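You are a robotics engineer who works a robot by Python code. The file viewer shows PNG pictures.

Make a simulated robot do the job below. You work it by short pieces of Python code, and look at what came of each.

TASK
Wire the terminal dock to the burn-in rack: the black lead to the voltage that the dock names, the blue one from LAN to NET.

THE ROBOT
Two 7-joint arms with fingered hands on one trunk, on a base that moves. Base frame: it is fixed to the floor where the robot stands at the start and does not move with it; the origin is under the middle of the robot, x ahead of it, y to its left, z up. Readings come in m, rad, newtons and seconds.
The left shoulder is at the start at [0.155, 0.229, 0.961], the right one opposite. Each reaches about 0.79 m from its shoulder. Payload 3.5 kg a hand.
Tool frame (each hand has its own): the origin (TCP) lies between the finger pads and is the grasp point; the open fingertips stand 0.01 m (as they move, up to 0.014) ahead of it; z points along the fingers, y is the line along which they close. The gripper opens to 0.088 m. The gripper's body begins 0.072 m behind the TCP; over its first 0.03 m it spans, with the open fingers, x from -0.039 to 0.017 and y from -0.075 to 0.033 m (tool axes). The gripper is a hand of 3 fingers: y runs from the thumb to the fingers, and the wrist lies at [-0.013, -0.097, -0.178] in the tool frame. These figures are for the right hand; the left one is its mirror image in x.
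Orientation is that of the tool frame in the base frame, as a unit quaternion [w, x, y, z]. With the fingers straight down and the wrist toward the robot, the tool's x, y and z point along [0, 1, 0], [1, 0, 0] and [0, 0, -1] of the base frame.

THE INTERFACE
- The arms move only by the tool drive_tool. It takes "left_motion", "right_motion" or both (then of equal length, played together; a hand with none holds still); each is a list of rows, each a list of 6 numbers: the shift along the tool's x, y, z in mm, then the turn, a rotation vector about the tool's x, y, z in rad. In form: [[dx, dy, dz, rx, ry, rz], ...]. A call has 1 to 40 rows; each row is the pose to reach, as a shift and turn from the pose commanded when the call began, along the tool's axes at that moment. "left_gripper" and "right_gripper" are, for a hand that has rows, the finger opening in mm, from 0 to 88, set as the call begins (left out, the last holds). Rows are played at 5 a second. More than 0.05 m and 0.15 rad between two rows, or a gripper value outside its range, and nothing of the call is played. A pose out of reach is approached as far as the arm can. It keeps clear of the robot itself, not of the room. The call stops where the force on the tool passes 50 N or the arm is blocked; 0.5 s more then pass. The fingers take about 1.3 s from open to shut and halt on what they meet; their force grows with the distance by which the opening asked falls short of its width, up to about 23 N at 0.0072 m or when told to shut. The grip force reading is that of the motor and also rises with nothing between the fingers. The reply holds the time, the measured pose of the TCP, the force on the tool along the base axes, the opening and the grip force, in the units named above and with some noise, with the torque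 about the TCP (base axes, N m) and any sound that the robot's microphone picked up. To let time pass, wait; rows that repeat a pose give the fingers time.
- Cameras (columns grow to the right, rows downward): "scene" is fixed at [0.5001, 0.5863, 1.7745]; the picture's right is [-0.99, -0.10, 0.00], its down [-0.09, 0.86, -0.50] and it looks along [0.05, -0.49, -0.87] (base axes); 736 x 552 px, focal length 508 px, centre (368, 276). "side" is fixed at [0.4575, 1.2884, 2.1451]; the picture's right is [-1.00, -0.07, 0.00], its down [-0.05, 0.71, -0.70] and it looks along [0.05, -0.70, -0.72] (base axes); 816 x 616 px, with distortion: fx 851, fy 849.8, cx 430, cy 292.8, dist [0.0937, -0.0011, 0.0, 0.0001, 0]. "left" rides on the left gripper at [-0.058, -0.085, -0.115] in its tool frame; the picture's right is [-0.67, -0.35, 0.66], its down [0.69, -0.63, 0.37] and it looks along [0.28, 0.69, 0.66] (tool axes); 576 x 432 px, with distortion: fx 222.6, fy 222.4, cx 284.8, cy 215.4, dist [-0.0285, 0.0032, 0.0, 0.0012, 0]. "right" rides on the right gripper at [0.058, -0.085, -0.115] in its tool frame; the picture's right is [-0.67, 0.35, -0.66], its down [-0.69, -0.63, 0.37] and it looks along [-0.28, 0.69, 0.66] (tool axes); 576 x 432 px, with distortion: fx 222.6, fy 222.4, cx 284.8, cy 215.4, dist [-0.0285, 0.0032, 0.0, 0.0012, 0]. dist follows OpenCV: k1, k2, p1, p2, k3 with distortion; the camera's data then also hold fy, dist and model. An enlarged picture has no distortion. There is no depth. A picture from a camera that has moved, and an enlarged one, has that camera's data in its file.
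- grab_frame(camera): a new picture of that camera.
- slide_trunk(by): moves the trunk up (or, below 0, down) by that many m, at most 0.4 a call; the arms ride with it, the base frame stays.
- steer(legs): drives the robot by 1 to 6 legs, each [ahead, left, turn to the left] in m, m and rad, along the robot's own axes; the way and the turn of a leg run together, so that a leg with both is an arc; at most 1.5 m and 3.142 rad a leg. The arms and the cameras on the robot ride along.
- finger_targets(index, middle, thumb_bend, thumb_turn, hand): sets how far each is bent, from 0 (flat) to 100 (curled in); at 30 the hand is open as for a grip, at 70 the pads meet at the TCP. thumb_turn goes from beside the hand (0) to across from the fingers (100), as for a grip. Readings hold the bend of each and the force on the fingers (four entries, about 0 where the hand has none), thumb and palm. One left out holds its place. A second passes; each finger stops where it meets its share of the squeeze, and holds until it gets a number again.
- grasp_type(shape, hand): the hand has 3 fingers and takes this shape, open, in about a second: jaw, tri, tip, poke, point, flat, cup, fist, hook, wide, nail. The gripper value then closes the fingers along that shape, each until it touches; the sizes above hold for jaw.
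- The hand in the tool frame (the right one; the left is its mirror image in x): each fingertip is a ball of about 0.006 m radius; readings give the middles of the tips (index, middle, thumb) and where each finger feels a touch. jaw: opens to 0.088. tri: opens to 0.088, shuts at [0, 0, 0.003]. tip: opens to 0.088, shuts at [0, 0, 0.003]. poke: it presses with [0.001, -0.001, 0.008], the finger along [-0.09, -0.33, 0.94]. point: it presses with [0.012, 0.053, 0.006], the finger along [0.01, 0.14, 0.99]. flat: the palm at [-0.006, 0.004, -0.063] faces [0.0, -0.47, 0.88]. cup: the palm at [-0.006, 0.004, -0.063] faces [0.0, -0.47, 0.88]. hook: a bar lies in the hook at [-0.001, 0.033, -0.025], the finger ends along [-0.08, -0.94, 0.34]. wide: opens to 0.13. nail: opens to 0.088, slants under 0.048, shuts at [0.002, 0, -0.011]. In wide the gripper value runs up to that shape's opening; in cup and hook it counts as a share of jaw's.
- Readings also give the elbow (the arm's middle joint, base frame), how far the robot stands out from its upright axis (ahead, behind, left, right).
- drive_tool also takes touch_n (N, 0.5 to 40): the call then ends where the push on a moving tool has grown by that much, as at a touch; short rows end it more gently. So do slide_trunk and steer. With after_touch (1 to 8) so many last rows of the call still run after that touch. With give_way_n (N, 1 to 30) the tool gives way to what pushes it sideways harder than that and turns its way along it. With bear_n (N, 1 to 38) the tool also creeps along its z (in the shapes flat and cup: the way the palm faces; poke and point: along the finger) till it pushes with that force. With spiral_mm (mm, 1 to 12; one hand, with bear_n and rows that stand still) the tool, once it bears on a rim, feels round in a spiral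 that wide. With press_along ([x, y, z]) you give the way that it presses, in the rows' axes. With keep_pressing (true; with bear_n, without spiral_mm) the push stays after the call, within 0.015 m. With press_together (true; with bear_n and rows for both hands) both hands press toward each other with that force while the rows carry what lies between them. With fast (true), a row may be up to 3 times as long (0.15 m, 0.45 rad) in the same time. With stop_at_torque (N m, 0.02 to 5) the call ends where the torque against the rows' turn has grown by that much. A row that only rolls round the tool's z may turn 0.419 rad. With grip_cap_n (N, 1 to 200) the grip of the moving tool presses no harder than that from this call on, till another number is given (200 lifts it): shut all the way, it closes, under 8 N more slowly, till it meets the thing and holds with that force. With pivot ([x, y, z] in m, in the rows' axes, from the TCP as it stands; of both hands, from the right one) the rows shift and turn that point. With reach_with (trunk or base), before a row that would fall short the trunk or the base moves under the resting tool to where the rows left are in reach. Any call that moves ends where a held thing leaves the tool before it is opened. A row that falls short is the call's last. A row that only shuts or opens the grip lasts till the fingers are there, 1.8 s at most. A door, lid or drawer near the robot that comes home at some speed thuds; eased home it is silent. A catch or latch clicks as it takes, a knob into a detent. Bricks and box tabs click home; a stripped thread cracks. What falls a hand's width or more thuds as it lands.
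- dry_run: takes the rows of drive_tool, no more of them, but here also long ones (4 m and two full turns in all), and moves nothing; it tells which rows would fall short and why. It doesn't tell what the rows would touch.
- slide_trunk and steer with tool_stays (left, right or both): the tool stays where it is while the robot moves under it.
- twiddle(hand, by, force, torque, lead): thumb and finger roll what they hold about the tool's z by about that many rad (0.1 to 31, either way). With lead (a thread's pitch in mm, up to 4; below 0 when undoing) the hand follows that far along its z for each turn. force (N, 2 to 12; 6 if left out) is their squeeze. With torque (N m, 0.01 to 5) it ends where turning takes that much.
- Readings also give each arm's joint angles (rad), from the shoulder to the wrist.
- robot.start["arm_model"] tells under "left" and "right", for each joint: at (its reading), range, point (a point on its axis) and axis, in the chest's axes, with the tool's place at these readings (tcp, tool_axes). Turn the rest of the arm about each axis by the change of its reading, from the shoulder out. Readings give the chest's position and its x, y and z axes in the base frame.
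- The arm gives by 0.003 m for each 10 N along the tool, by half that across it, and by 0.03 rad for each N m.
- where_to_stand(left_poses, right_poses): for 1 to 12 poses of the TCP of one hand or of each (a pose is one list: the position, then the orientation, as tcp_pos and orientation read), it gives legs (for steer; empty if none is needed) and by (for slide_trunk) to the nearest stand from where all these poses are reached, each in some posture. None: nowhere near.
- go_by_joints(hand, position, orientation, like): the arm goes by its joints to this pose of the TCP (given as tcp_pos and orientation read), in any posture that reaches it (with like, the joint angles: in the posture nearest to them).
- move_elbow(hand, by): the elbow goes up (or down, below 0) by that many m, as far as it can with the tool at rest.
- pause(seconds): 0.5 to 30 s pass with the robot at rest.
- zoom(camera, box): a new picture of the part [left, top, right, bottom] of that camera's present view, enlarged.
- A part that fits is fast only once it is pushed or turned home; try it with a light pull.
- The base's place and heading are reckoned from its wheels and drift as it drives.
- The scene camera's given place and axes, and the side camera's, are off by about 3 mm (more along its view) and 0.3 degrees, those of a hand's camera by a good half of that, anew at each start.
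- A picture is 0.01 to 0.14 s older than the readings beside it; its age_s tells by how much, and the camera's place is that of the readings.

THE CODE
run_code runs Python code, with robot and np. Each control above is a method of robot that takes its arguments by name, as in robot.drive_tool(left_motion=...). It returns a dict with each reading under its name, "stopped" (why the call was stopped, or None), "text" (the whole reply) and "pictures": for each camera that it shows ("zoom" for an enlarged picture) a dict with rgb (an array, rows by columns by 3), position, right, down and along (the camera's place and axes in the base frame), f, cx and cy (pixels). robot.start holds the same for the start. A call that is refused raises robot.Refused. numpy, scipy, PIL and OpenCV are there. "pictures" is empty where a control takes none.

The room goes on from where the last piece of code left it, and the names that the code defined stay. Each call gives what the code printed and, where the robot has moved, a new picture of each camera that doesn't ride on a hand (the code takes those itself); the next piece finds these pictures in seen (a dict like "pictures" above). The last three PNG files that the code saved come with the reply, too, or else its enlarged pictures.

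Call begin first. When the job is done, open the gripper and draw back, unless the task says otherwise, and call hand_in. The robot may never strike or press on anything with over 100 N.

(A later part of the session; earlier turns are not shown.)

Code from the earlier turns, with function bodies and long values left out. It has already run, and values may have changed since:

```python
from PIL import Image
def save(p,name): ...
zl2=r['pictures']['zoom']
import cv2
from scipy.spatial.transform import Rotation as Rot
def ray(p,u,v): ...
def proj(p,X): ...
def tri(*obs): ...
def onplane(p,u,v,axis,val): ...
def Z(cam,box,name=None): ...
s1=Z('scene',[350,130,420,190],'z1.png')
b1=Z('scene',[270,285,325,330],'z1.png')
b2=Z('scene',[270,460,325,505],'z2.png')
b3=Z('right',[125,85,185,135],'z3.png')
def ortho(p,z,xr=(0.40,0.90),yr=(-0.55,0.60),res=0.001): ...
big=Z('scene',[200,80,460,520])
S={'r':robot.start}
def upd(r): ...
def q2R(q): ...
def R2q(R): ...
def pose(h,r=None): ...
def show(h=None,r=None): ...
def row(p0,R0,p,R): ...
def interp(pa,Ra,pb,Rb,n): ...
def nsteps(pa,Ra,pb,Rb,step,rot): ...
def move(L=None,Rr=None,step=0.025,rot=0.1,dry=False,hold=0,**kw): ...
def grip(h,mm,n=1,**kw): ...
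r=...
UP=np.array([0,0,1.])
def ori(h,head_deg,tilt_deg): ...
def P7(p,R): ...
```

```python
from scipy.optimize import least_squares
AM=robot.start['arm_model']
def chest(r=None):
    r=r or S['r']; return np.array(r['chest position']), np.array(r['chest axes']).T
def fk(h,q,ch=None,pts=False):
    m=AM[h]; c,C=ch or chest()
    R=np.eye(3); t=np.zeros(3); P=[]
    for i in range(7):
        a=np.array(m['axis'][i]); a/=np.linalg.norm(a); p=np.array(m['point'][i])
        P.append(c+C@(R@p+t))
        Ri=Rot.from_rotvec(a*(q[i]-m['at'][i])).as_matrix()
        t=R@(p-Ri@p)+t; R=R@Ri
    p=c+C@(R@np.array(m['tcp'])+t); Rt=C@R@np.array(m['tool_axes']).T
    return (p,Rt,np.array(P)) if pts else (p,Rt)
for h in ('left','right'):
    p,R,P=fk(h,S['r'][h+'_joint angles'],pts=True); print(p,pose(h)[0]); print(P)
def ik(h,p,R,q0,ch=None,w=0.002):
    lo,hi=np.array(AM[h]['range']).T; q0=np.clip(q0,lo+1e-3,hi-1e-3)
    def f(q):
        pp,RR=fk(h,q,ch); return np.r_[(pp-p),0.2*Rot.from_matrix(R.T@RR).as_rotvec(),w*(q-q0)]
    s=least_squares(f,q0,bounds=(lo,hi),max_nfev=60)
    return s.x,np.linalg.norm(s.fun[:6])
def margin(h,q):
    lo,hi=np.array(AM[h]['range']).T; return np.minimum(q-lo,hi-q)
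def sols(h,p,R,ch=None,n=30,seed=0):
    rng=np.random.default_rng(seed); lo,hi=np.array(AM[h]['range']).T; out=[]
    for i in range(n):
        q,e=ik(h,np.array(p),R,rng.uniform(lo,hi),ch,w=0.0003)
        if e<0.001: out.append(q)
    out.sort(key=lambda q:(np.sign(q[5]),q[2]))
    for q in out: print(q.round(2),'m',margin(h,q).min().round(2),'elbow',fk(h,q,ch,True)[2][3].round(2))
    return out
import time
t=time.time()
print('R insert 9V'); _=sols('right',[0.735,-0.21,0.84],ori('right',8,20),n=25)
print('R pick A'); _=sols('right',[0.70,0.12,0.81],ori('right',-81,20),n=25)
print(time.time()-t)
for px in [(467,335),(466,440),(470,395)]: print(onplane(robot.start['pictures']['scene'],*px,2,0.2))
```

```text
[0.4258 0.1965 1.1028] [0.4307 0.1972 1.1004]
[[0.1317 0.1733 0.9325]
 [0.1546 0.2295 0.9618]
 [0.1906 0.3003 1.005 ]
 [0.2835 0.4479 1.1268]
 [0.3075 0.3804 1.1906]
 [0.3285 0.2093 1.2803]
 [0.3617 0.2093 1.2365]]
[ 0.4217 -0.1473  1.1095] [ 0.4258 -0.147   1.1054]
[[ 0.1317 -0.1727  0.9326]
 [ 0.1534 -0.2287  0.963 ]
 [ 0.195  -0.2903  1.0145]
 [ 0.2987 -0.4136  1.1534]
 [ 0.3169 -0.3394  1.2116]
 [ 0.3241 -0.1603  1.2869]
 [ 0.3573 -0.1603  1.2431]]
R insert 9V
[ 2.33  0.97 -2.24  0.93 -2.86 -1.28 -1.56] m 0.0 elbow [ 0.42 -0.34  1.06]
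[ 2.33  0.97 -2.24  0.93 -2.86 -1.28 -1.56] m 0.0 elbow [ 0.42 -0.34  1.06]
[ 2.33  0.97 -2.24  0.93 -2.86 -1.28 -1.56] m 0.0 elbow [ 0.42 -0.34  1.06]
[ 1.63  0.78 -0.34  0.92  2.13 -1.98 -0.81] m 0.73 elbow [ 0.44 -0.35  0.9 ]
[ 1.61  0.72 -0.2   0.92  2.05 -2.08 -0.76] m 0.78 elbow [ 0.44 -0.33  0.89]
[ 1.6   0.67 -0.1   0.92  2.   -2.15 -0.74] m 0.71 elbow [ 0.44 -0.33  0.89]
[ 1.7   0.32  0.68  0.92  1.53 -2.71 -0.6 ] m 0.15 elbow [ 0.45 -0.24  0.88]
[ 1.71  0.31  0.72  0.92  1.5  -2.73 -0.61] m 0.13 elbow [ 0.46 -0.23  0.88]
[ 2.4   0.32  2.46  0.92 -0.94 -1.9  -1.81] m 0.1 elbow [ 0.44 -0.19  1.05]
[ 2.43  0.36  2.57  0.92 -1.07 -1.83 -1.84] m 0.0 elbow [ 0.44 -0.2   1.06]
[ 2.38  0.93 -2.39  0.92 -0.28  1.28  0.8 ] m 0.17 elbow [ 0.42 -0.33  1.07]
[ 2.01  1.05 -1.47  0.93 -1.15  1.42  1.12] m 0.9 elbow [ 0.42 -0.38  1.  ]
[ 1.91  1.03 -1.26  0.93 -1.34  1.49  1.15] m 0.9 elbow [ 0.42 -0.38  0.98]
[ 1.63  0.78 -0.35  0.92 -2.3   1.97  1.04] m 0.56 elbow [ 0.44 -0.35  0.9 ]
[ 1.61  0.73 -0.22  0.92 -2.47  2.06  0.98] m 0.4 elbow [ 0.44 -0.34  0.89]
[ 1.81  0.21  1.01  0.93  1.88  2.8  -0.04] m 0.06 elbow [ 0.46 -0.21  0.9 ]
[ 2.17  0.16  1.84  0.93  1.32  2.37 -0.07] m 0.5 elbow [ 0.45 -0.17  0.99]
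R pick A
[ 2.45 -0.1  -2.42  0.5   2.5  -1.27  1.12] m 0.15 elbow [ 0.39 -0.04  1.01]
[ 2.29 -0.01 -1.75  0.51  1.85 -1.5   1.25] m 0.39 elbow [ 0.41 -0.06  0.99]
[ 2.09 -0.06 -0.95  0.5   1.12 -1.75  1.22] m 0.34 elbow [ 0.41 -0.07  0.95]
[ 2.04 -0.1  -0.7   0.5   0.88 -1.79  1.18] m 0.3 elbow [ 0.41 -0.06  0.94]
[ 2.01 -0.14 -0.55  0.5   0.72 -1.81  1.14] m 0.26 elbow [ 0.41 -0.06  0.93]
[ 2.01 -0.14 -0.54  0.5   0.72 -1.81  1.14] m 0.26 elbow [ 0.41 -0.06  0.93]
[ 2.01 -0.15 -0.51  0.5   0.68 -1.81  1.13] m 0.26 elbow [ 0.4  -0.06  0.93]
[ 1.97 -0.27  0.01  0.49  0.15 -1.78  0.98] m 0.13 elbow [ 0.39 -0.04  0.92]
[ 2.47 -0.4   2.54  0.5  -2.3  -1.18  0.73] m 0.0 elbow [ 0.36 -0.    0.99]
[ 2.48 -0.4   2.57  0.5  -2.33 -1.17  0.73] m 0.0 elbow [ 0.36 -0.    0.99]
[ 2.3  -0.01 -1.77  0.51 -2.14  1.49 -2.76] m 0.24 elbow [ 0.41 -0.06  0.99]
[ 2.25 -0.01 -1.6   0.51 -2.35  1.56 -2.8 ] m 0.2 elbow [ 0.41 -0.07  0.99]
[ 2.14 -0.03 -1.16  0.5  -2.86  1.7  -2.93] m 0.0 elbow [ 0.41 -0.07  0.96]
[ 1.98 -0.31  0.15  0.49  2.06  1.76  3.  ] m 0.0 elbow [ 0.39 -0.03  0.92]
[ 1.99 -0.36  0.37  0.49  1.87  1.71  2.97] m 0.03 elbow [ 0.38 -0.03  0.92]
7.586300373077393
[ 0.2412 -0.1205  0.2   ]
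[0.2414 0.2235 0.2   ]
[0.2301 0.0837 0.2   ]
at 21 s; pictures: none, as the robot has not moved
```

```python
c0,C0=chest()
def chest_at(bx,by,hd,dz=0):
    Rz=Rot.from_euler('z',hd,degrees=True).as_matrix()
    return np.array([bx,by,0])+Rz@c0+UP*dz, Rz@C0
T=15
keys={'right':[('pickA',[0.70,0.12,0.81],-81),('liftA',[0.66,0.05,0.95],-60),('pre9',[0.69,-0.21,0.86],8),('ins9',[0.735,-0.21,0.84],8),('pickBlue',[0.555,-0.298,0.81],-82),('liftBlue',[0.555,-0.298,1.0],-60),('NET',[0.755,-0.35,0.84],8)],
'left':[('pickB',[0.64,0.465,0.81],100),('liftB',[0.64,0.3,0.95],60),('ins9',[0.705,0.025,0.84],8),('pickBlue',[0.485,0.175,0.81],98),('liftBlue',[0.5,0.1,1.0],60),('LAN',[0.71,-0.02,0.84],8)]}
for stand in [(0,0,0,0),(0.09,0.03,8,0),(0.09,0.03,8,0.1)]:
    print('stand',stand); ch=chest_at(*stand)
    for h in keys:
        for nm,p,hd in keys[h]:
            q,e=ik(h,np.array(p),ori(h,hd,T),np.array([1.8,0.7,-0.8,1.2,2.0,-1.9,0.3]),ch)
            print(' ',h,nm,q.round(2),'e %.4f'%e,'m',margin(h,q).min().round(2),'elbow',fk(h,q,ch,True)[2][3].round(2))
```

```text
stand (0, 0, 0, 0)
  right pickA [ 2.11  0.06 -1.17  0.64  1.36 -1.69  1.32] e 0.0000 m 0.46 elbow [ 0.43 -0.09  0.96]
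  right liftA [ 2.14  0.49 -0.96  1.26  1.66 -1.94  1.17] e 0.0000 m 0.83 elbow [ 0.45 -0.21  1.01]
  right pre9 [ 1.58  0.88 -0.37  1.13  2.3  -2.08 -0.55] e 0.0000 m 0.56 elbow [ 0.42 -0.37  0.9 ]
  right ins9 [ 1.72  0.77 -0.43  0.77  2.21 -2.04 -0.79] e 0.0001 m 0.65 elbow [ 0.44 -0.33  0.92]
  right pickBlue [ 1.3   1.58 -0.69  2.25  1.57 -1.67  1.35] e 0.0001 m 0.27 elbow [ 0.28 -0.51  0.96]
  right liftBlue [ 1.78  1.62 -0.62  1.92  2.2  -1.86  0.79] e 0.0000 m 0.59 elbow [ 0.29 -0.5   1.02]
  right NET [ 1.9   0.84 -0.43  0.19  2.15 -2.11 -1.24] e 0.0209 m 0.16 elbow [ 0.44 -0.34  0.98]
  left pickB [ 1.22  1.56 -0.63  1.67  1.5  -1.52  1.03] e 0.0001 m 0.85 elbow [0.28 0.51 0.95]
  left liftB [ 1.64  1.38 -0.58  1.7   1.93 -1.81  0.64] e 0.0000 m 0.81 elbow [0.34 0.47 0.98]
  left ins9 [ 1.72  0.6  -0.64  1.2   1.83 -1.62 -0.22] e 0.0000 m 1.01 elbow [0.45 0.28 0.9 ]
  left pickBlue [ 2.1   1.22 -1.44  2.43  1.96 -2.19  2.48] e 0.0001 m 0.08 elbow [0.39 0.41 1.03]
  left liftBlue [ 2.31  1.18 -1.03  2.09  2.22 -2.03  1.53] e 0.0001 m 0.42 elbow [0.38 0.39 1.09]
  left LAN [ 1.8   0.5  -0.7   1.07  1.79 -1.56 -0.24] e 0.0000 m 0.9 elbow [0.46 0.25 0.91]
stand (0.09, 0.03, 8, 0)
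  right pickA [ 2.01  0.57 -1.26  1.6   1.71 -2.16  2.04] e 0.0001 m 0.7 elbow [ 0.58 -0.15  0.97]
  right liftA [ 2.19  0.95 -1.1   1.9   1.98 -2.06  1.63] e 0.0001 m 0.61 elbow [ 0.56 -0.25  1.05]
  right pre9 [ 1.02  1.17  0.12  1.71  2.52 -2.17 -0.27] e 0.0000 m 0.34 elbow [ 0.47 -0.4   0.86]
  right ins9 [ 1.12  1.13 -0.02  1.52  2.43 -2.12 -0.43] e 0.0000 m 0.44 elbow [ 0.49 -0.39  0.86]
  right pickBlue [-0.63  1.53  1.19  2.51  1.6  -1.55  1.22] e 0.0035 m 0.0 elbow [ 0.26 -0.49  0.98]
  right liftBlue [ 0.65  1.54  0.88  2.13  2.73 -2.59  1.27] e 0.0001 m 0.13 elbow [ 0.38 -0.47  0.94]
  right NET [ 1.18  1.27 -0.02  1.04  2.61 -2.37 -0.71] e 0.0000 m 0.25 elbow [ 0.48 -0.41  0.9 ]
  left pickB [ 1.31  1.53 -0.69  2.    1.54 -1.68  1.3 ] e 0.0001 m 0.52 elbow [0.31 0.57 0.95]
  left liftB [ 1.77  1.29 -0.67  1.97  2.   -1.87  0.93] e 0.0000 m 0.54 elbow [0.39 0.53 0.99]
  left ins9 [ 1.74  0.45 -0.73  1.44  1.76 -1.62  0.03] e 0.0000 m 0.85 elbow [0.51 0.33 0.89]
  left pickBlue [ 2.48  0.85 -1.66  2.51  2.05 -1.99  2.73] e 0.0001 m 0.0 elbow [0.46 0.38 1.11]
  left liftBlue [ 2.55  0.96 -1.12  2.16  2.29 -1.94  1.72] e 0.0001 m 0.35 elbow [0.42 0.4  1.14]
  left LAN [ 1.81  0.34 -0.78  1.31  1.71 -1.56  0.02] e 0.0000 m 0.74 elbow [0.51 0.29 0.9 ]
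stand (0.09, 0.03, 8, 0.1)
  right pickA [ 1.64  0.44 -1.09  1.58  1.35 -2.22  1.97] e 0.0001 m 0.64 elbow [ 0.57 -0.15  0.95]
  right liftA [ 1.89  0.89 -1.04  2.04  1.73 -2.08  1.71] e 0.0001 m 0.48 elbow [ 0.57 -0.25  1.07]
  right pre9 [ 0.81  0.96  0.19  1.75  2.29 -2.13 -0.43] e 0.0001 m 0.58 elbow [ 0.44 -0.39  0.88]
  right ins9 [ 0.92  0.97  0.06  1.54  2.2  -2.03 -0.61] e 0.0000 m 0.66 elbow [ 0.46 -0.37  0.9 ]
  right pickBlue [ 0.11  2.57 -0.46  2.51  0.33 -0.68  2.34] e 0.0113 m 0.0 elbow [ 0.39 -0.35  1.25]
  right liftBlue [ 0.43  1.25  0.92  2.38  2.43 -2.46  1.12] e 0.0001 m 0.14 elbow [ 0.35 -0.46  0.95]
  right NET [ 0.98  1.11  0.14  1.07  2.37 -2.24 -0.91] e 0.0000 m 0.5 elbow [ 0.46 -0.4   0.94]
  left pickB [ 0.91  1.28 -0.44  1.97  1.22 -1.68  1.25] e 0.0001 m 0.54 elbow [0.31 0.56 0.96]
  left liftB [ 1.43  1.23 -0.56  2.11  1.72 -1.76  0.91] e 0.0000 m 0.4 elbow [0.38 0.53 1.02]
  left ins9 [ 1.56  0.43 -0.8   1.46  1.57 -1.44 -0.09] e 0.0000 m 0.83 elbow [0.49 0.34 0.93]
  left pickBlue [ 2.13  0.71 -1.76  2.48  1.79 -2.19  2.96] e 0.0002 m 0.03 elbow [0.5  0.37 1.1 ]
  left liftBlue [ 2.31  0.89 -1.16  2.38  2.03 -1.95  1.92] e 0.0001 m 0.14 elbow [0.46 0.4  1.18]
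  left LAN [ 1.63  0.32 -0.85  1.33  1.53 -1.38 -0.09] e 0.0000 m 0.72 elbow [0.5  0.3  0.95]
at 21 s; pictures: none, as the robot has not moved
```

```python
p=np.array([0.50,-0.25,1.10]); R=ori('right',-60,15)
q,e=ik('right',p,R,np.array([2.1,1.4,-0.7,1.8,2.2,-1.9,0.9])); print(q,e)
r=upd(robot.go_by_joints(hand='right',position=p.tolist(),orientation=R2q(R),like=q.tolist()))
show(); print(r['right_joint angles'],r['chest position'])
```

```text
[ 2.3371  1.5122 -0.8756  1.8397  2.5264 -2.2214  1.1286] 2.8828814843715383e-05
left p [0.4327 0.1963 1.0994] x [-0.003  1.    -0.004] y [ 1.     0.003 -0.001] F [-0.2, -0.3, 0.3] gap 0.0877 gf 0.0 ff [0.1, 0.1, 0.0, 0.0, 0.1, 0.1]
right p [ 0.5002 -0.2498  1.1003] x [-0.484  0.835 -0.263] y [0.865 0.501 0.   ] F [1.0, -0.5, 0.3] gap 0.0118 gf 0.1 ff [0.0, 0.0, 0.1, 0.0, 0.0, 0.1]
[2.388, 1.522, -0.913, 1.843, 2.539, -2.218, 1.126] [0.1007, 0.0008, 0.9451]
at 26 s; pictures: scene, side
```

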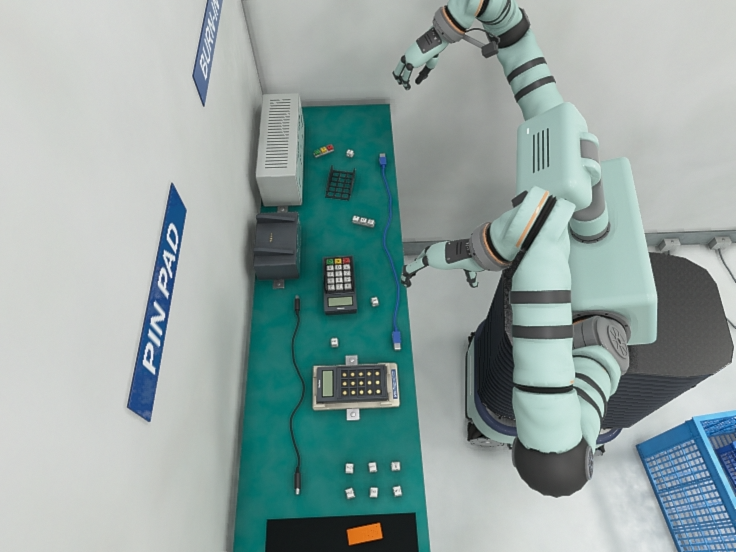

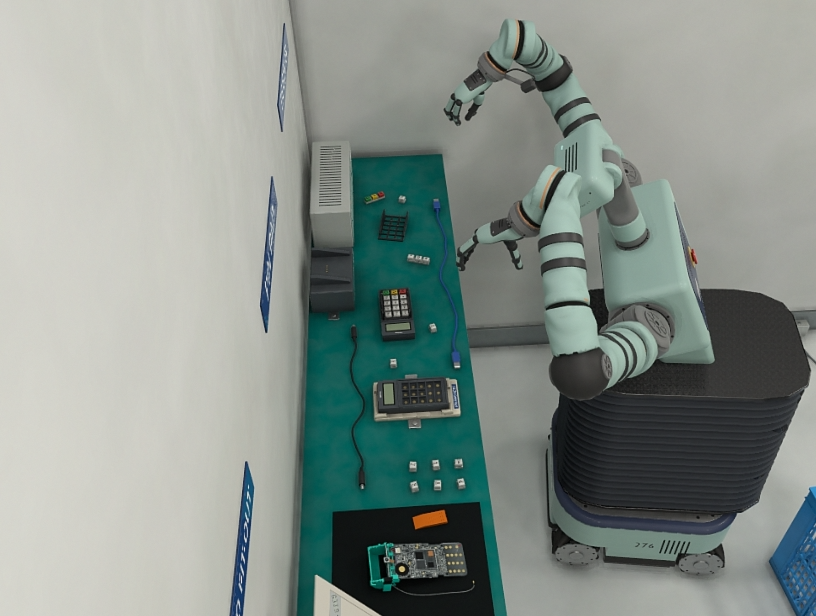

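```python
def G(cam,name=None):
    p=robot.grab_frame(camera=cam)['pictures'][cam]
    if name: save(p,name)
    return p
move(Rr=([0.62,-0.30,0.92],ori('right',-45,15)),step=0.02)
show('right'); print(S['r']['right_joint angles'],S['r']['right_elbow'])
v1=G('right','r.png')
print({k:v for k,v in v1.items() if k!='rgb'})
```

```text
right p [ 0.6199 -0.3005  0.9194] x [-0.684  0.683 -0.255] y [0.707 0.708 0.   ] F [0.1, 0.4, 0.0] gap 0.0118 gf 0.0 ff [0.1, 0.0, 0.0, 0.1, 0.0, 0.0]
[1.641, 1.581, -0.75, 1.796, 2.077, -1.459, 0.246] [0.3001, -0.4945, 0.9997]
{'position': array([ 0.4978, -0.3002,  1.0154]), 'right': array([ 0.587 , -0.0921,  0.8044]), 'down': array([ 0.0899, -0.98  , -0.1777]), 'along': array([ 0.8047,  0.1766, -0.5669]), 'f': 222.6, 'cx': 284.8, 'cy': 215.4, 'fy': 222.4, 'dist': array([-0.0285,  0.0032,  0.    ,  0.0012,  0.    ]), 'model': 'radial', 'age_s': 0.125}
at 29 s; pictures: scene, side, r.png
```

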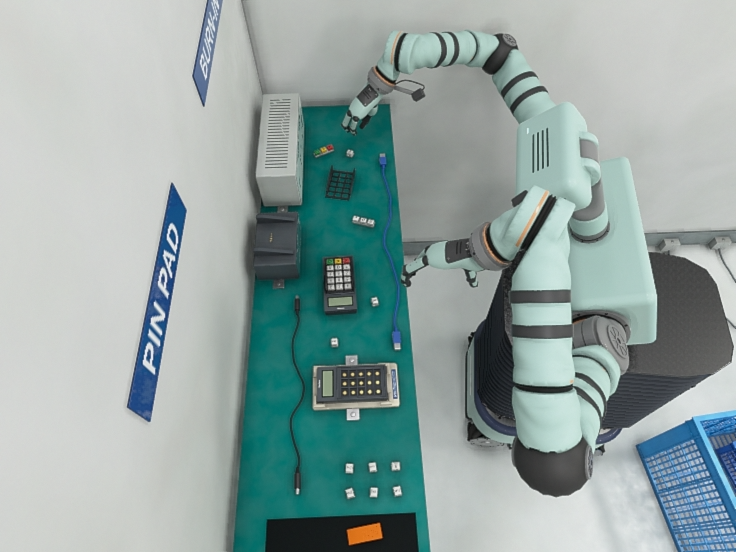

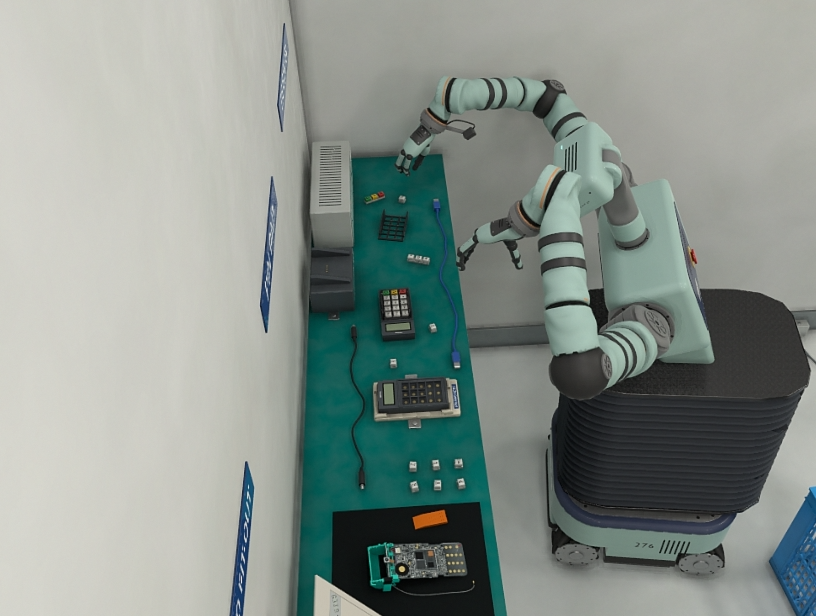

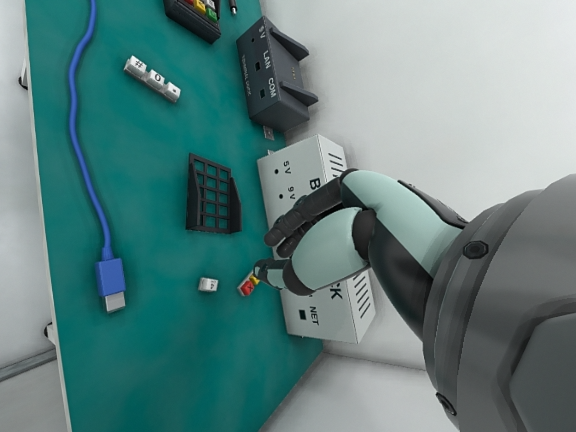

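```python
za=Z('right',[250,140,340,230],'z1.png')
zb=Z('right',[270,280,360,350],'z2.png')
move(Rr=([0.60,-0.43,0.90],ori('right',-45,25)),step=0.02)
show('right'); print(S['r']['right_joint angles'],S['r']['right_elbow'])
v2=G('right')
zc=Z('right',[240,70,400,260],'z3.png')
```

```text
right p [ 0.6008 -0.4289  0.9006] x [-0.639  0.643 -0.421] y [ 0.71   0.705 -0.   ] F [-0.3, 0.7, 0.1] gap 0.0118 gf 0.0 ff [0.1, 0.0, 0.1, 0.0, 0.1, 0.0]
[1.328, 1.941, -0.726, 1.787, 2.145, -1.054, -0.298] [0.2048, -0.5209, 1.0347]
at 32 s; pictures: scene, side, z1.png, z2.png, z3.png
```

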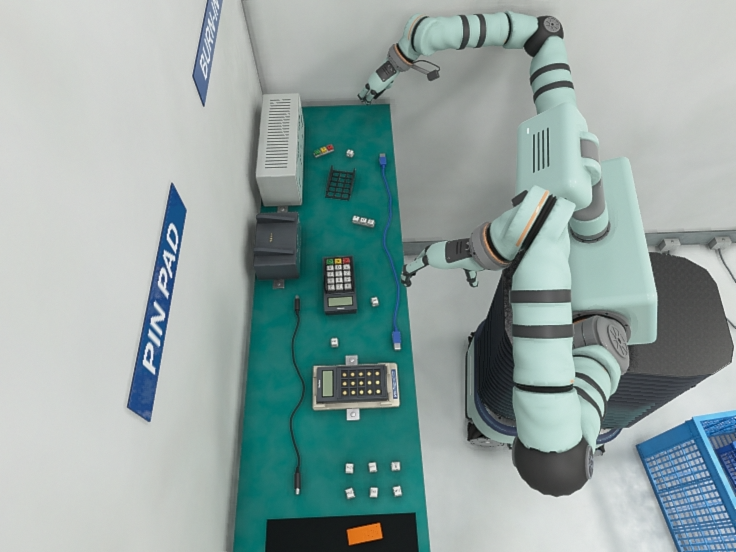

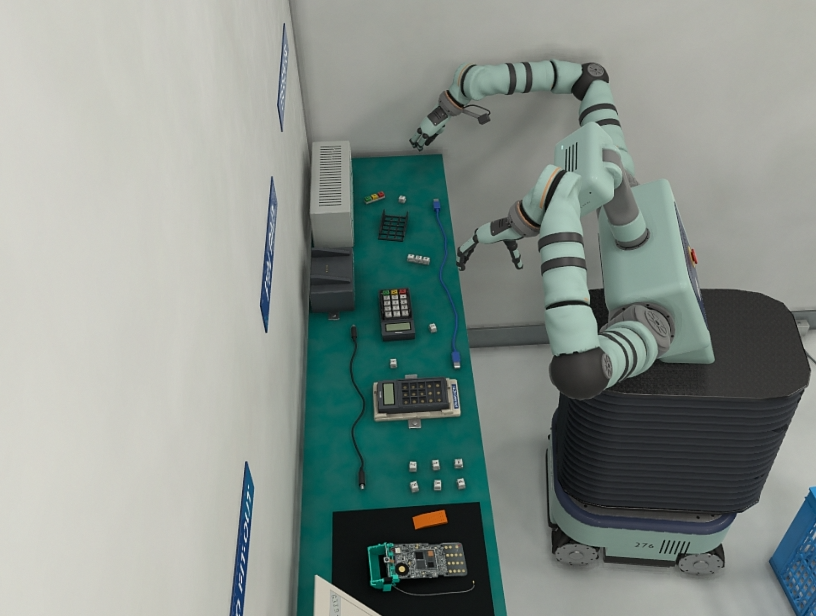

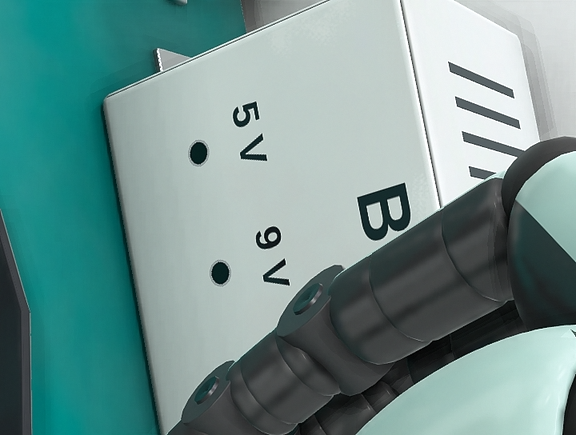

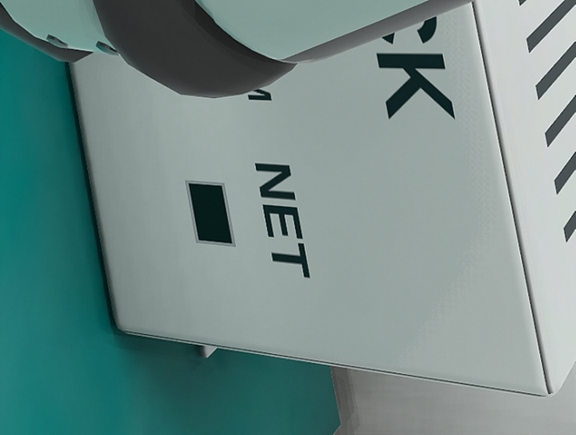

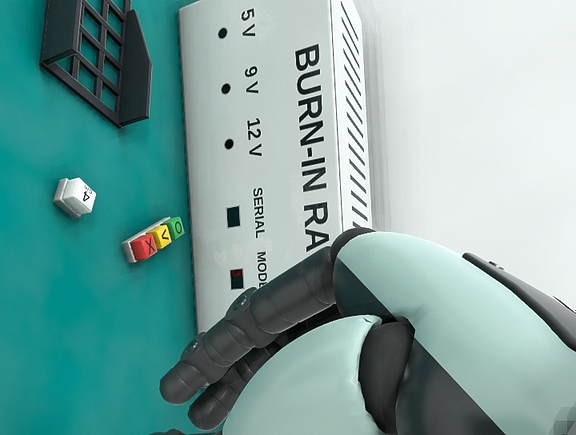

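```python
print('5V',tri((za,199,153),(zc,222.5,33.5),(zl2,267,209)))
print('9V',tri((za,220.5,272),(zc,226,89),(zl2,322,142)))
print('12V',tri((zc,229,144),(zl2,379,73)))
print('top corner',tri((za,398,-10),(zl2,193,130)))
move(Rr=([0.66,-0.38,0.92],ori('right',-80,20)),step=0.02)
show('right'); print(S['r']['right_joint angles'],S['r']['right_elbow'])
v3=G('right','r.png')
Xn=onplane(zb,211,213,0,0.78); print(Xn)
def ZP(cam,X,half,name=None):
    p=G(cam); u,v=proj(p,X); H,W=p['rgb'].shape[:2]
    hw=half; hh=half*0.75
    u=np.clip(u,hw,W-hw); v=np.clip(v,hh,H-hh)
    return Z(cam,[u-hw,v-hh,u+hw,v+hh],name)
zd=ZP('right',Xn,60,'z1.png')
```

```text
5V (array([ 0.7443, -0.1807,  0.8368]), [1.9, 0.9, 2.8])
9V (array([ 0.7494, -0.217 ,  0.8371]), [2.0, 0.9, 2.9])
12V (array([ 0.7552, -0.2536,  0.8379]), [2.0, 2.0])
top corner (array([ 0.746 , -0.1552,  0.9062]), [1.8, 1.8])
right p [ 0.6573 -0.3813  0.9195] x [-0.157  0.925 -0.345] y [0.986 0.168 0.   ] F [0.1, 0.6, -0.2] gap 0.0118 gf 0.2 ff [0.1, 0.0, 0.1, 0.0, 0.1, 0.0]
[1.679, 1.508, -0.791, 1.684, 1.735, -1.726, 0.824] [0.3163, -0.4883, 0.9934]
[ 0.78   -0.3858  0.8312]
at 33 s; pictures: scene, side, r.png, z1.png
```

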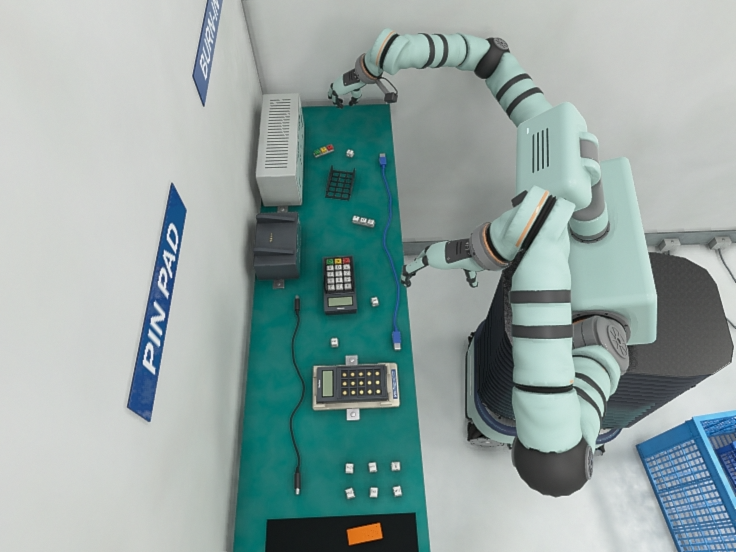

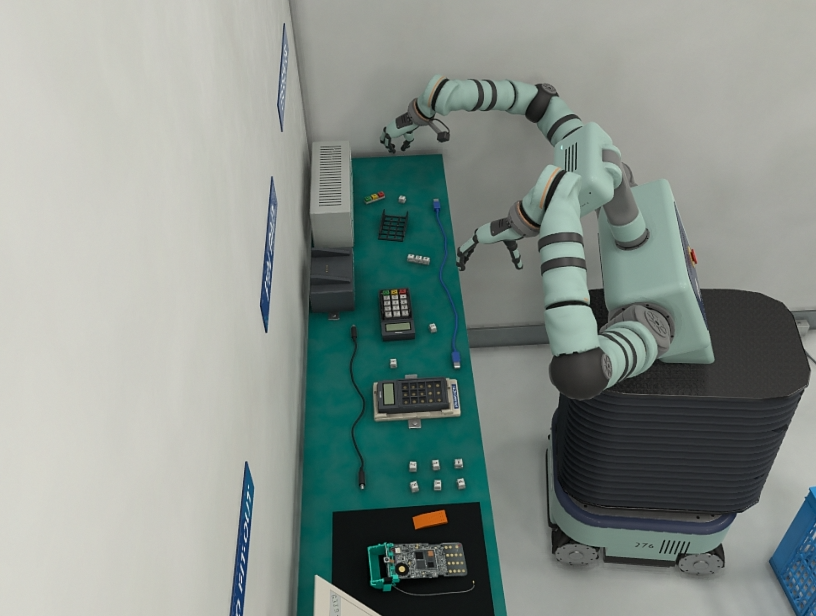

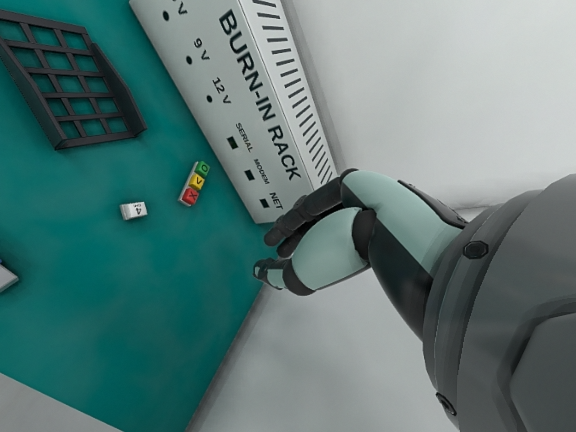

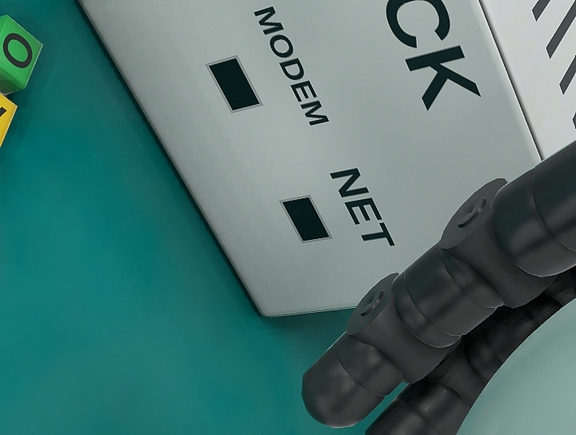

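```python
PT={'r5':np.array([0.7443,-0.1807,0.8368]),'r9':np.array([0.7494,-0.217,0.8371]),'r12':np.array([0.7552,-0.2536,0.8379]),
    'd9':np.array([0.7188,0.0253,0.835]),'dLAN':np.array([0.7239,-0.0185,0.8364]),'dCOM':np.array([0.729,-0.0616,0.8378])}
X,e=tri((zb,211,213),(zd,306,218)); print(X,e); PT['rNET']=X
X,e=tri((zc,237,279),(zd,235,84)); print(X,e); PT['rMOD']=X
def blob(p,X,size_m,vis=None):
    im=np.asarray(p['rgb']).astype(np.uint8); g=cv2.GaussianBlur(im.astype(np.float32).mean(2),(0,0),1.0)
    u,v=proj(p,X); dist=np.linalg.norm(X-p['position']); s=size_m*p['f']/dist
    H,W=g.shape
    if not(s<u<W-s and s<v<H-s): return None
    w=int(s*1.6+0.004*p['f']/dist); x0,y0=max(0,int(u-w)),max(0,int(v-w)); win=g[y0:int(v+w),x0:int(u+w)]
    bg=np.median(win); lo=np.percentile(win,1.5); m=(win<(lo+bg)/2).astype(np.uint8)
    n,lab,st,cen=cv2.connectedComponentsWithStats(m)
    best=None
    for i in range(1,n):
        x,y,ww,hh,a=st[i]
        if x==0 or y==0 or x+ww>=win.shape[1] or y+hh>=win.shape[0]: continue
        if a<0.12*s*s or a>1.3*s*s: continue
        d=np.hypot(cen[i][0]+x0-u,cen[i][1]+y0-v)
        if d<0.006*p['f']/dist and (best is None or d<best[0]): best=(d,cen[i][0]+x0,cen[i][1]+y0)
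    if vis is not None:
        c=(best[1],best[2]) if best else (u,v)
        t=cv2.getRectSubPix(im,(96,96),(float(c[0]),float(c[1]))).copy()
        cv2.drawMarker(t,(48,48),(255,0,0) if best else (0,0,255),0,8); vis.append(t)
    return None if best is None else best[1:]
SZ=lambda k: 0.007 if k in('r5','r9','r12','d9') else 0.012
OBS=[]; VIS=[]
def cam_meta(p): return {k:v for k,v in p.items() if k!='rgb'}
def collect(h,names=None):
    p=G(h); P,R=pose(h); out=[]
    for k,X in PT.items():
        if names and k not in names: continue
        if (X-p['position'])@p['along']<0.03: continue
        u,v=proj(p,X)
        if not(15<u<561 and 15<v<417): continue
        u=np.clip(u,48,576-48); v=np.clip(v,36,432-36)
        z=Z(h,[u-48,v-36,u+48,v+36]); b=blob(z,X,SZ(k),VIS)
        if b: OBS.append((h,k,cam_meta(z),b)); out.append((k,np.round(np.array(b)-proj(z,X),1)))
    print(h,out)
def sheet(name='s.png',cols=10):
    V=VIS+[np.zeros((96,96,3),np.uint8)]*((-len(VIS))%cols)
    Image.fromarray(np.vstack([np.hstack(V[i:i+cols]) for i in range(0,len(V),cols)])).save(name)
upd(robot.pause(seconds=0.5)); collect('right')
for p,hd,t in [([0.66,-0.30,0.90],-10,15),([0.68,-0.20,0.90],8,15),([0.66,-0.12,0.92],-30,30),([0.67,-0.08,0.92],-70,0)]:
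    move(Rr=(p,ori('right',hd,t)),step=0.02,hold=2); show('right'); collect('right')
sheet()
```

```text
[ 0.8075 -0.3951  0.8139] [1.1, 1.1]
[ 0.7718 -0.3426  0.8362] [2.0, 2.0]
right [('r9', array([0.9, 6.4])), ('r12', array([-6.2,  2.7])), ('rNET', array([-10.5,   2.4])), ('rMOD', array([-9.3,  2.7]))]
right p [ 0.6601 -0.2978  0.9002] x [-0.951  0.161 -0.263] y [0.167 0.986 0.   ] F [0.5, -1.0, 0.1] gap 0.0118 gf 0.1 ff [0.1, 0.0, 0.0, 0.0, 0.0, 0.0]
right [('d9', array([ -3.4, -15.3])), ('dLAN', array([ -5.8, -11.2])), ('dCOM', array([-8.6, -6.2])), ('rMOD', array([-13.5,  -7.1]))]
right p [ 0.6812 -0.2003  0.9007] x [-0.959 -0.13  -0.251] y [-0.135  0.991  0.003] F [-0.9, -0.4, -1.3] gap 0.0118 gf 0.0 ff [0.0, 0.1, 0.0, 0.0, 0.0, 0.1]
right [('r5', array([-4.2, -6.3])), ('r9', array([-5.6, -6.4])), ('r12', array([-10.5, -13.7])), ('d9', array([ -3.8, -18.2]))]
right p [ 0.6614 -0.1219  0.9212] x [-0.752  0.429 -0.501] y [0.494 0.87  0.003] F [0.1, 1.3, -0.3] gap 0.0118 gf 0.1 ff [0.1, 0.1, 0.0, 0.0, 0.0, 0.0]
right [('r5', array([ -4.2, -10.4])), ('r9', array([ -4.4, -12.4])), ('r12', array([ -9.1, -17. ])), ('d9', array([ -8. , -14.9])), ('dLAN', array([-11. , -11.9])), ('dCOM', array([-14.3,  -8.5]))]
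right p [ 0.6696 -0.0789  0.9186] x [-0.337  0.941  0.   ] y [0.941 0.337 0.   ] F [1.1, 0.1, -0.6] gap 0.0118 gf 0.1 ff [0.0, 0.0, 0.1, 0.0, 0.0, 0.1]
right [('r5', array([ -5.6, -16. ])), ('r9', array([ -6.5, -17.5])), ('r12', array([-11.2, -17.1])), ('d9', array([-16.3,  -6.1])), ('dLAN', array([-14.5,  -6.5])), ('dCOM', array([-13.1,  -6.2])), ('rMOD', array([-6.7,  0.3]))]
at 44 s; pictures: scene, side, s.png
```

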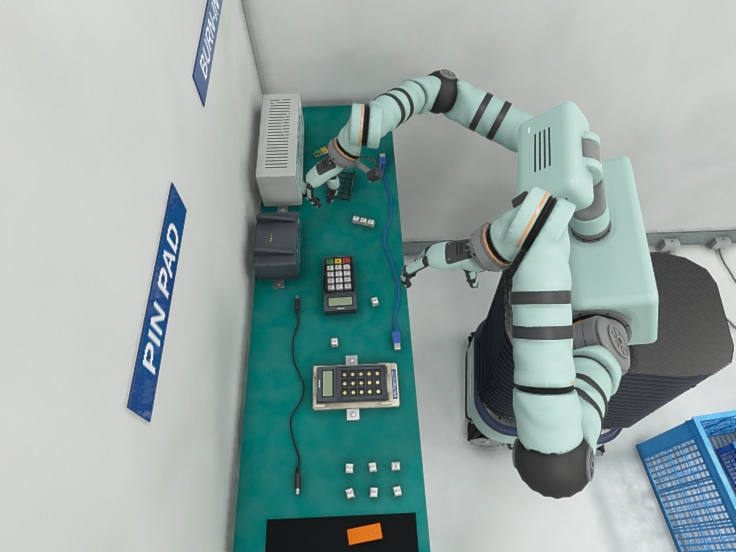

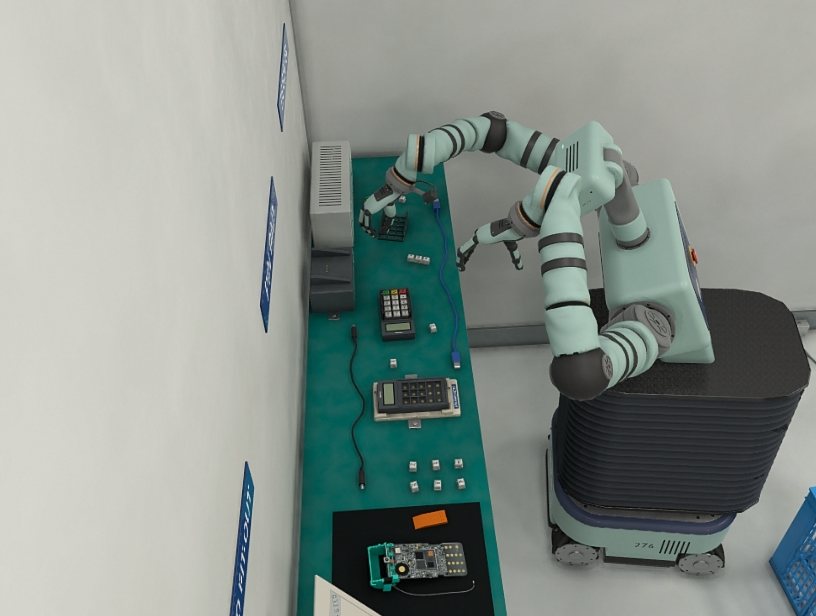

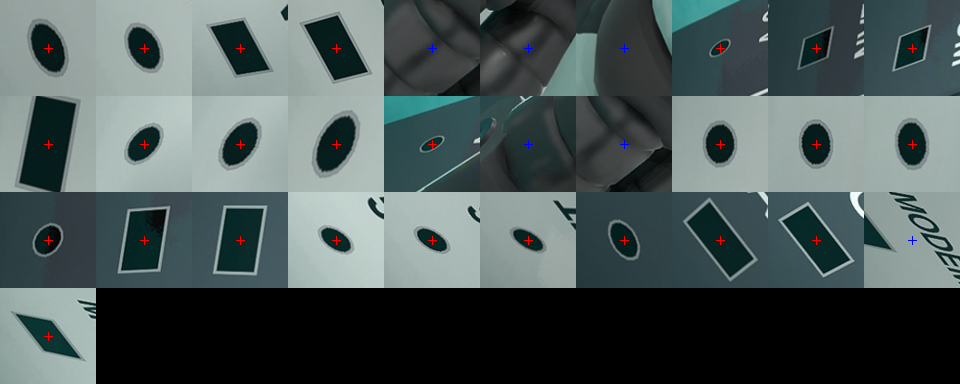

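```python
PT['rNET']=np.array([0.778,-0.385,0.836])
VIS.clear()
move(Rr=([0.66,-0.36,0.90],ori('right',-75,10)),step=0.02,hold=2); collect('right')
move(Rr=([0.69,-0.42,0.89],ori('right',-10,25)),step=0.02,hold=2); show('right'); collect('right')
move(Rr=([0.55,-0.36,1.0],ori('right',-50,15)),step=0.02,hold=2); collect('right')
move(L=([0.55,0.15,1.0],ori('left',60,15)),step=0.02,hold=2,left_gripper=12); show('left'); print(S['r']['left_joint angles'],S['r']['left_elbow']); collect('left')
for p,hd,t in [([0.64,0.08,0.92],30,30),([0.66,0.03,0.90],8,15),([0.67,-0.05,0.93],40,10),([0.66,0.08,0.92],80,5)]:
    move(L=(p,ori('left',hd,t)),step=0.02,hold=2); show('left'); print(S['r']['left_joint angles'],S['r']['left_elbow']); collect('left')
sheet()
```

```text
right [('r5', array([6.2, 1.6])), ('r9', array([5.2, 0.8])), ('r12', array([-0.7, -0.1])), ('rMOD', array([-3.7,  1.7]))]
STOPPED: stopped in row 12 (right hand): the arm was blocked; the commanded pose is now the measured one
right p [ 0.6878 -0.4098  0.8929] x [-0.874  0.283 -0.394] y [0.302 0.953 0.014] F [0.3, 0.5, 0.4] gap 0.0118 gf 0.1 ff [0.1, 0.0, 0.0, 0.0, 0.0, 0.0]
STOPPED stopped in row 12 (right hand): the arm was blocked; the commanded pose is now the measured one
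right [('r5', array([-7.2,  1.8])), ('r9', array([-8.4,  2.7])), ('r12', array([-12.5,   0.7])), ('dLAN', array([-8.4, -9.2])), ('dCOM', array([-11.8,  -3.2]))]
right [('r5', array([-0.8,  0.9])), ('r9', array([-0.6,  1.5])), ('r12', array([-3.6,  1.1])), ('d9', array([-8.1, -9.4])), ('dLAN', array([-8.1, -5.6])), ('dCOM', array([-7.7, -0.2]))]
left p [0.5473 0.1513 1.0014] x [0.486 0.834 0.262] y [ 0.864 -0.503 -0.002] F [-1.3, -0.2, -0.1] gap 0.0108 gf 0.0 ff [0.0, 0.0, 0.1, 0.1, 0.0, 0.0]
[2.075, 1.227, -0.803, 1.993, 2.187, -2.122, 1.344] [0.3802, 0.4176, 1.0441]
left [('r5', array([ -5.5, -10.9])), ('r9', array([ -5.4, -11.7])), ('d9', array([ 1.7, -8.5])), ('dLAN', array([ 1.8, -7.7])), ('dCOM', array([ 1.9, -8. ]))]
left p [0.6411 0.0784 0.92  ] x [0.748 0.435 0.501] y [ 0.501 -0.866  0.005] F [0.0, -0.4, -0.3] gap 0.0108 gf 0.0 ff [0.1, 0.0, 0.1, 0.0, 0.1, 0.0]
[1.742, 0.88, -0.663, 1.841, 1.632, -1.834, 0.543] [0.4364, 0.3573, 0.9376]
left [('r5', array([-7.7, -6.9])), ('r9', array([-7.2, -7.2])), ('r12', array([-3.5, -7.9])), ('d9', array([-3.5, -6.9])), ('dLAN', array([-1.6, -7. ])), ('dCOM', array([ 0.4, -7.7]))]
left p [0.6612 0.0318 0.8999] x [0.957 0.132 0.259] y [ 0.137 -0.991 -0.002] F [-0.2, -0.9, 1.0] gap 0.0108 gf 0.0 ff [0.1, 0.1, 0.0, 0.1, 0.1, 0.0]
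[1.759, 0.702, -0.592, 1.426, 1.953, -1.78, 0.033] [0.4527, 0.3085, 0.9256]
left [('r5', array([-9.3, -1.3])), ('r9', array([-8.8, -0.7])), ('r12', array([-5.6, -1.5])), ('d9', array([ 0.8, -5.4])), ('dLAN', array([ 0.6, -3.5])), ('dCOM', array([ -5.5, -13.7])), ('rMOD', array([ -6.5, -12.7]))]
left p [ 0.6689 -0.0515  0.9306] x [0.752 0.636 0.172] y [ 0.646 -0.763 -0.001] F [-0.2, -0.7, -0.3] gap 0.0108 gf 0.0 ff [0.0, 0.0, 0.0, 0.0, 0.0, 0.0]
[2.009, 0.527, -0.806, 1.271, 1.7, -1.765, 0.721] [0.4597, 0.2336, 0.9798]
left [('r5', array([-7.2, -3.7])), ('r9', array([-7.3, -4. ])), ('r12', array([-3.4, -3.5])), ('d9', array([ 9.8, 14.3])), ('dLAN', array([7.6, 8.1])), ('dCOM', array([6.2, 1.9])), ('rNET', array([ -0.8, -16.3])), ('rMOD', array([  0.1, -18.2]))]
left p [0.6604 0.0793 0.9231] x [0.177 0.98  0.088] y [ 0.984 -0.178  0.001] F [0.6, -1.3, -0.2] gap 0.0108 gf 0.0 ff [0.0, 0.0, 0.0, 0.0, 0.0, 0.0]
[1.972, 0.871, -0.927, 1.607, 1.78, -2.011, 1.543] [0.4417, 0.3301, 0.9913]
left [('d9', array([10.9,  3.1])), ('dLAN', array([11.8, -0.5])), ('dCOM', array([13.7, -3.5]))]
at 64 s; pictures: scene, side, s.png
```

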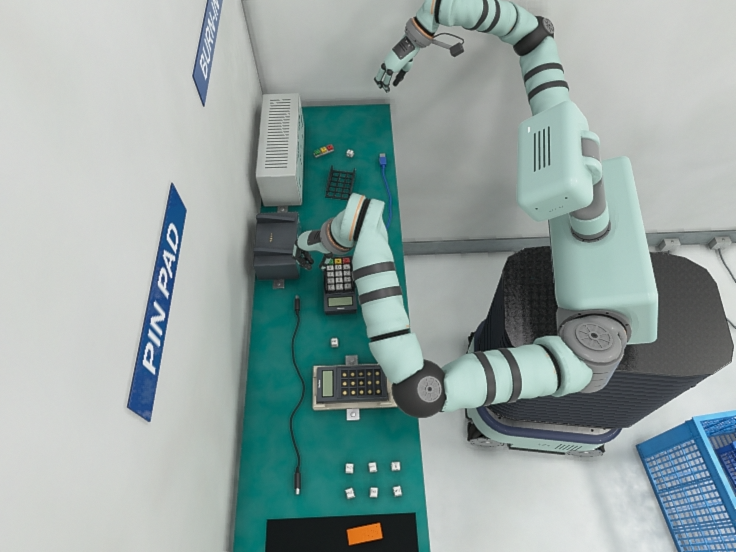

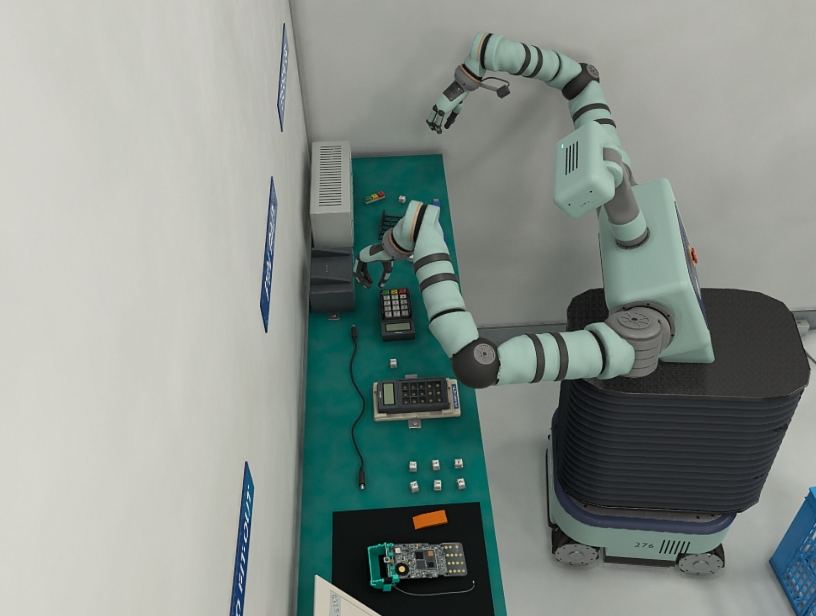

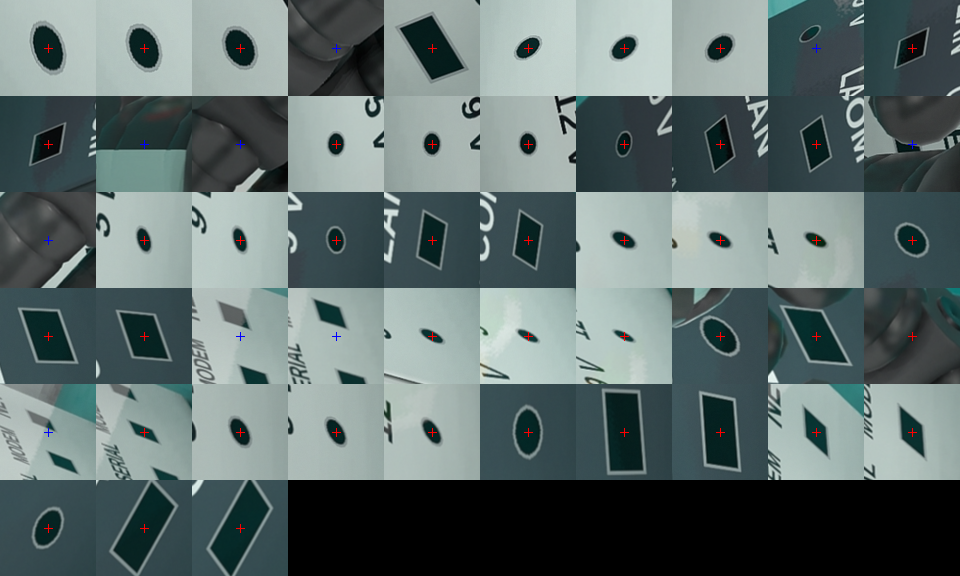

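```python
names=list(PT)
CAL={'left':np.zeros(6),'right':np.zeros(6)}
def corr(p,h,c=None):
    c=CAL[h] if c is None else c
    M=np.stack([p['right'],p['down'],p['along']],1)
    U,_,Vt=np.linalg.svd(M); M=U@Vt
    M2=M@Rot.from_rotvec(c[3:]).as_matrix()
    q=dict(p); q['position']=np.array(p['position'])+M@c[:3]; q['right'],q['down'],q['along']=M2.T
    return q
def fitcal():
    def res(x):
        cal={'left':x[:6],'right':x[6:12]}; X=dict(zip(names,x[12:].reshape(-1,3))); out=[]
        for h,k,p,b in OBS:
            q=corr(p,h,cal[h]); dist=np.linalg.norm(X[k]-q['position'])
            out+=list((proj(q,X[k])-np.array(b))*dist/p['f']/0.0003)
        pri=np.r_[[0.002]*3,[0.003]*3]
        return np.r_[out,x[:6]/pri,x[6:12]/pri]
    x0=np.r_[np.zeros(12),np.concatenate([PT[k] for k in names])]
    s=least_squares(res,x0,loss='soft_l1',x_scale=0.001)
    return s,res(s.x)
s,rs=fitcal()
print('left',s.x[:6],'right',s.x[6:12])
for k,X in zip(names,s.x[12:].reshape(-1,3)): print(k,X)
e=rs[:-12].reshape(-1,2)*0.3
print([(o[0][0],o[1],tuple(v.round(1))) for o,v in zip(OBS,e) if np.linalg.norm(v)>0.5])
print('median',np.median(np.linalg.norm(e,axis=1)))
print(S['r']['robot x, y, heading'],S['r']['chest position'])
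```

```text
left [-0.0006 -0.0014  0.0032 -0.0048  0.0055  0.0008] right [ 0.0018  0.0022 -0.0018  0.0015 -0.0007  0.0009]
r5 [ 0.7457 -0.1812  0.8367]
r9 [ 0.7512 -0.2178  0.8366]
r12 [ 0.7566 -0.2543  0.8364]
d9 [0.715  0.0249 0.8373]
dLAN [ 0.7215 -0.0185  0.8371]
dCOM [ 0.7279 -0.062   0.8371]
rNET [ 0.7763 -0.3854  0.8362]
rMOD [ 0.7702 -0.3442  0.8362]
[('r', 'r9', (np.float64(0.5), np.float64(-0.2))), ('r', 'd9', (np.float64(-0.7), np.float64(0.1))), ('r', 'dLAN', (np.float64(-0.8), np.float64(0.1))), ('r', 'dCOM', (np.float64(-0.7), np.float64(0.1))), ('r', 'rMOD', (np.float64(-0.6), np.float64(-0.2))), ('r', 'r5', (np.float64(-0.8), np.float64(0.1))), ('r', 'r9', (np.float64(-0.8), np.float64(0.2))), ('r', 'r12', (np.float64(-1.0), np.float64(0.2))), ('r', 'rMOD', (np.float64(-0.8), np.float64(0.0))), ('r', 'r9', (np.float64(-0.4), np.float64(-0.4))), ('r', 'r12', (np.float64(-0.5), np.float64(-0.5))), ('l', 'dCOM', (np.float64(1.2), np.float64(2.2)))]
median 0.2950634450829264
[-0.0001, 0.0014, -0.001] [0.0999, -0.0016, 0.9476]
at 64 s; pictures: none, as the robot has not moved
```

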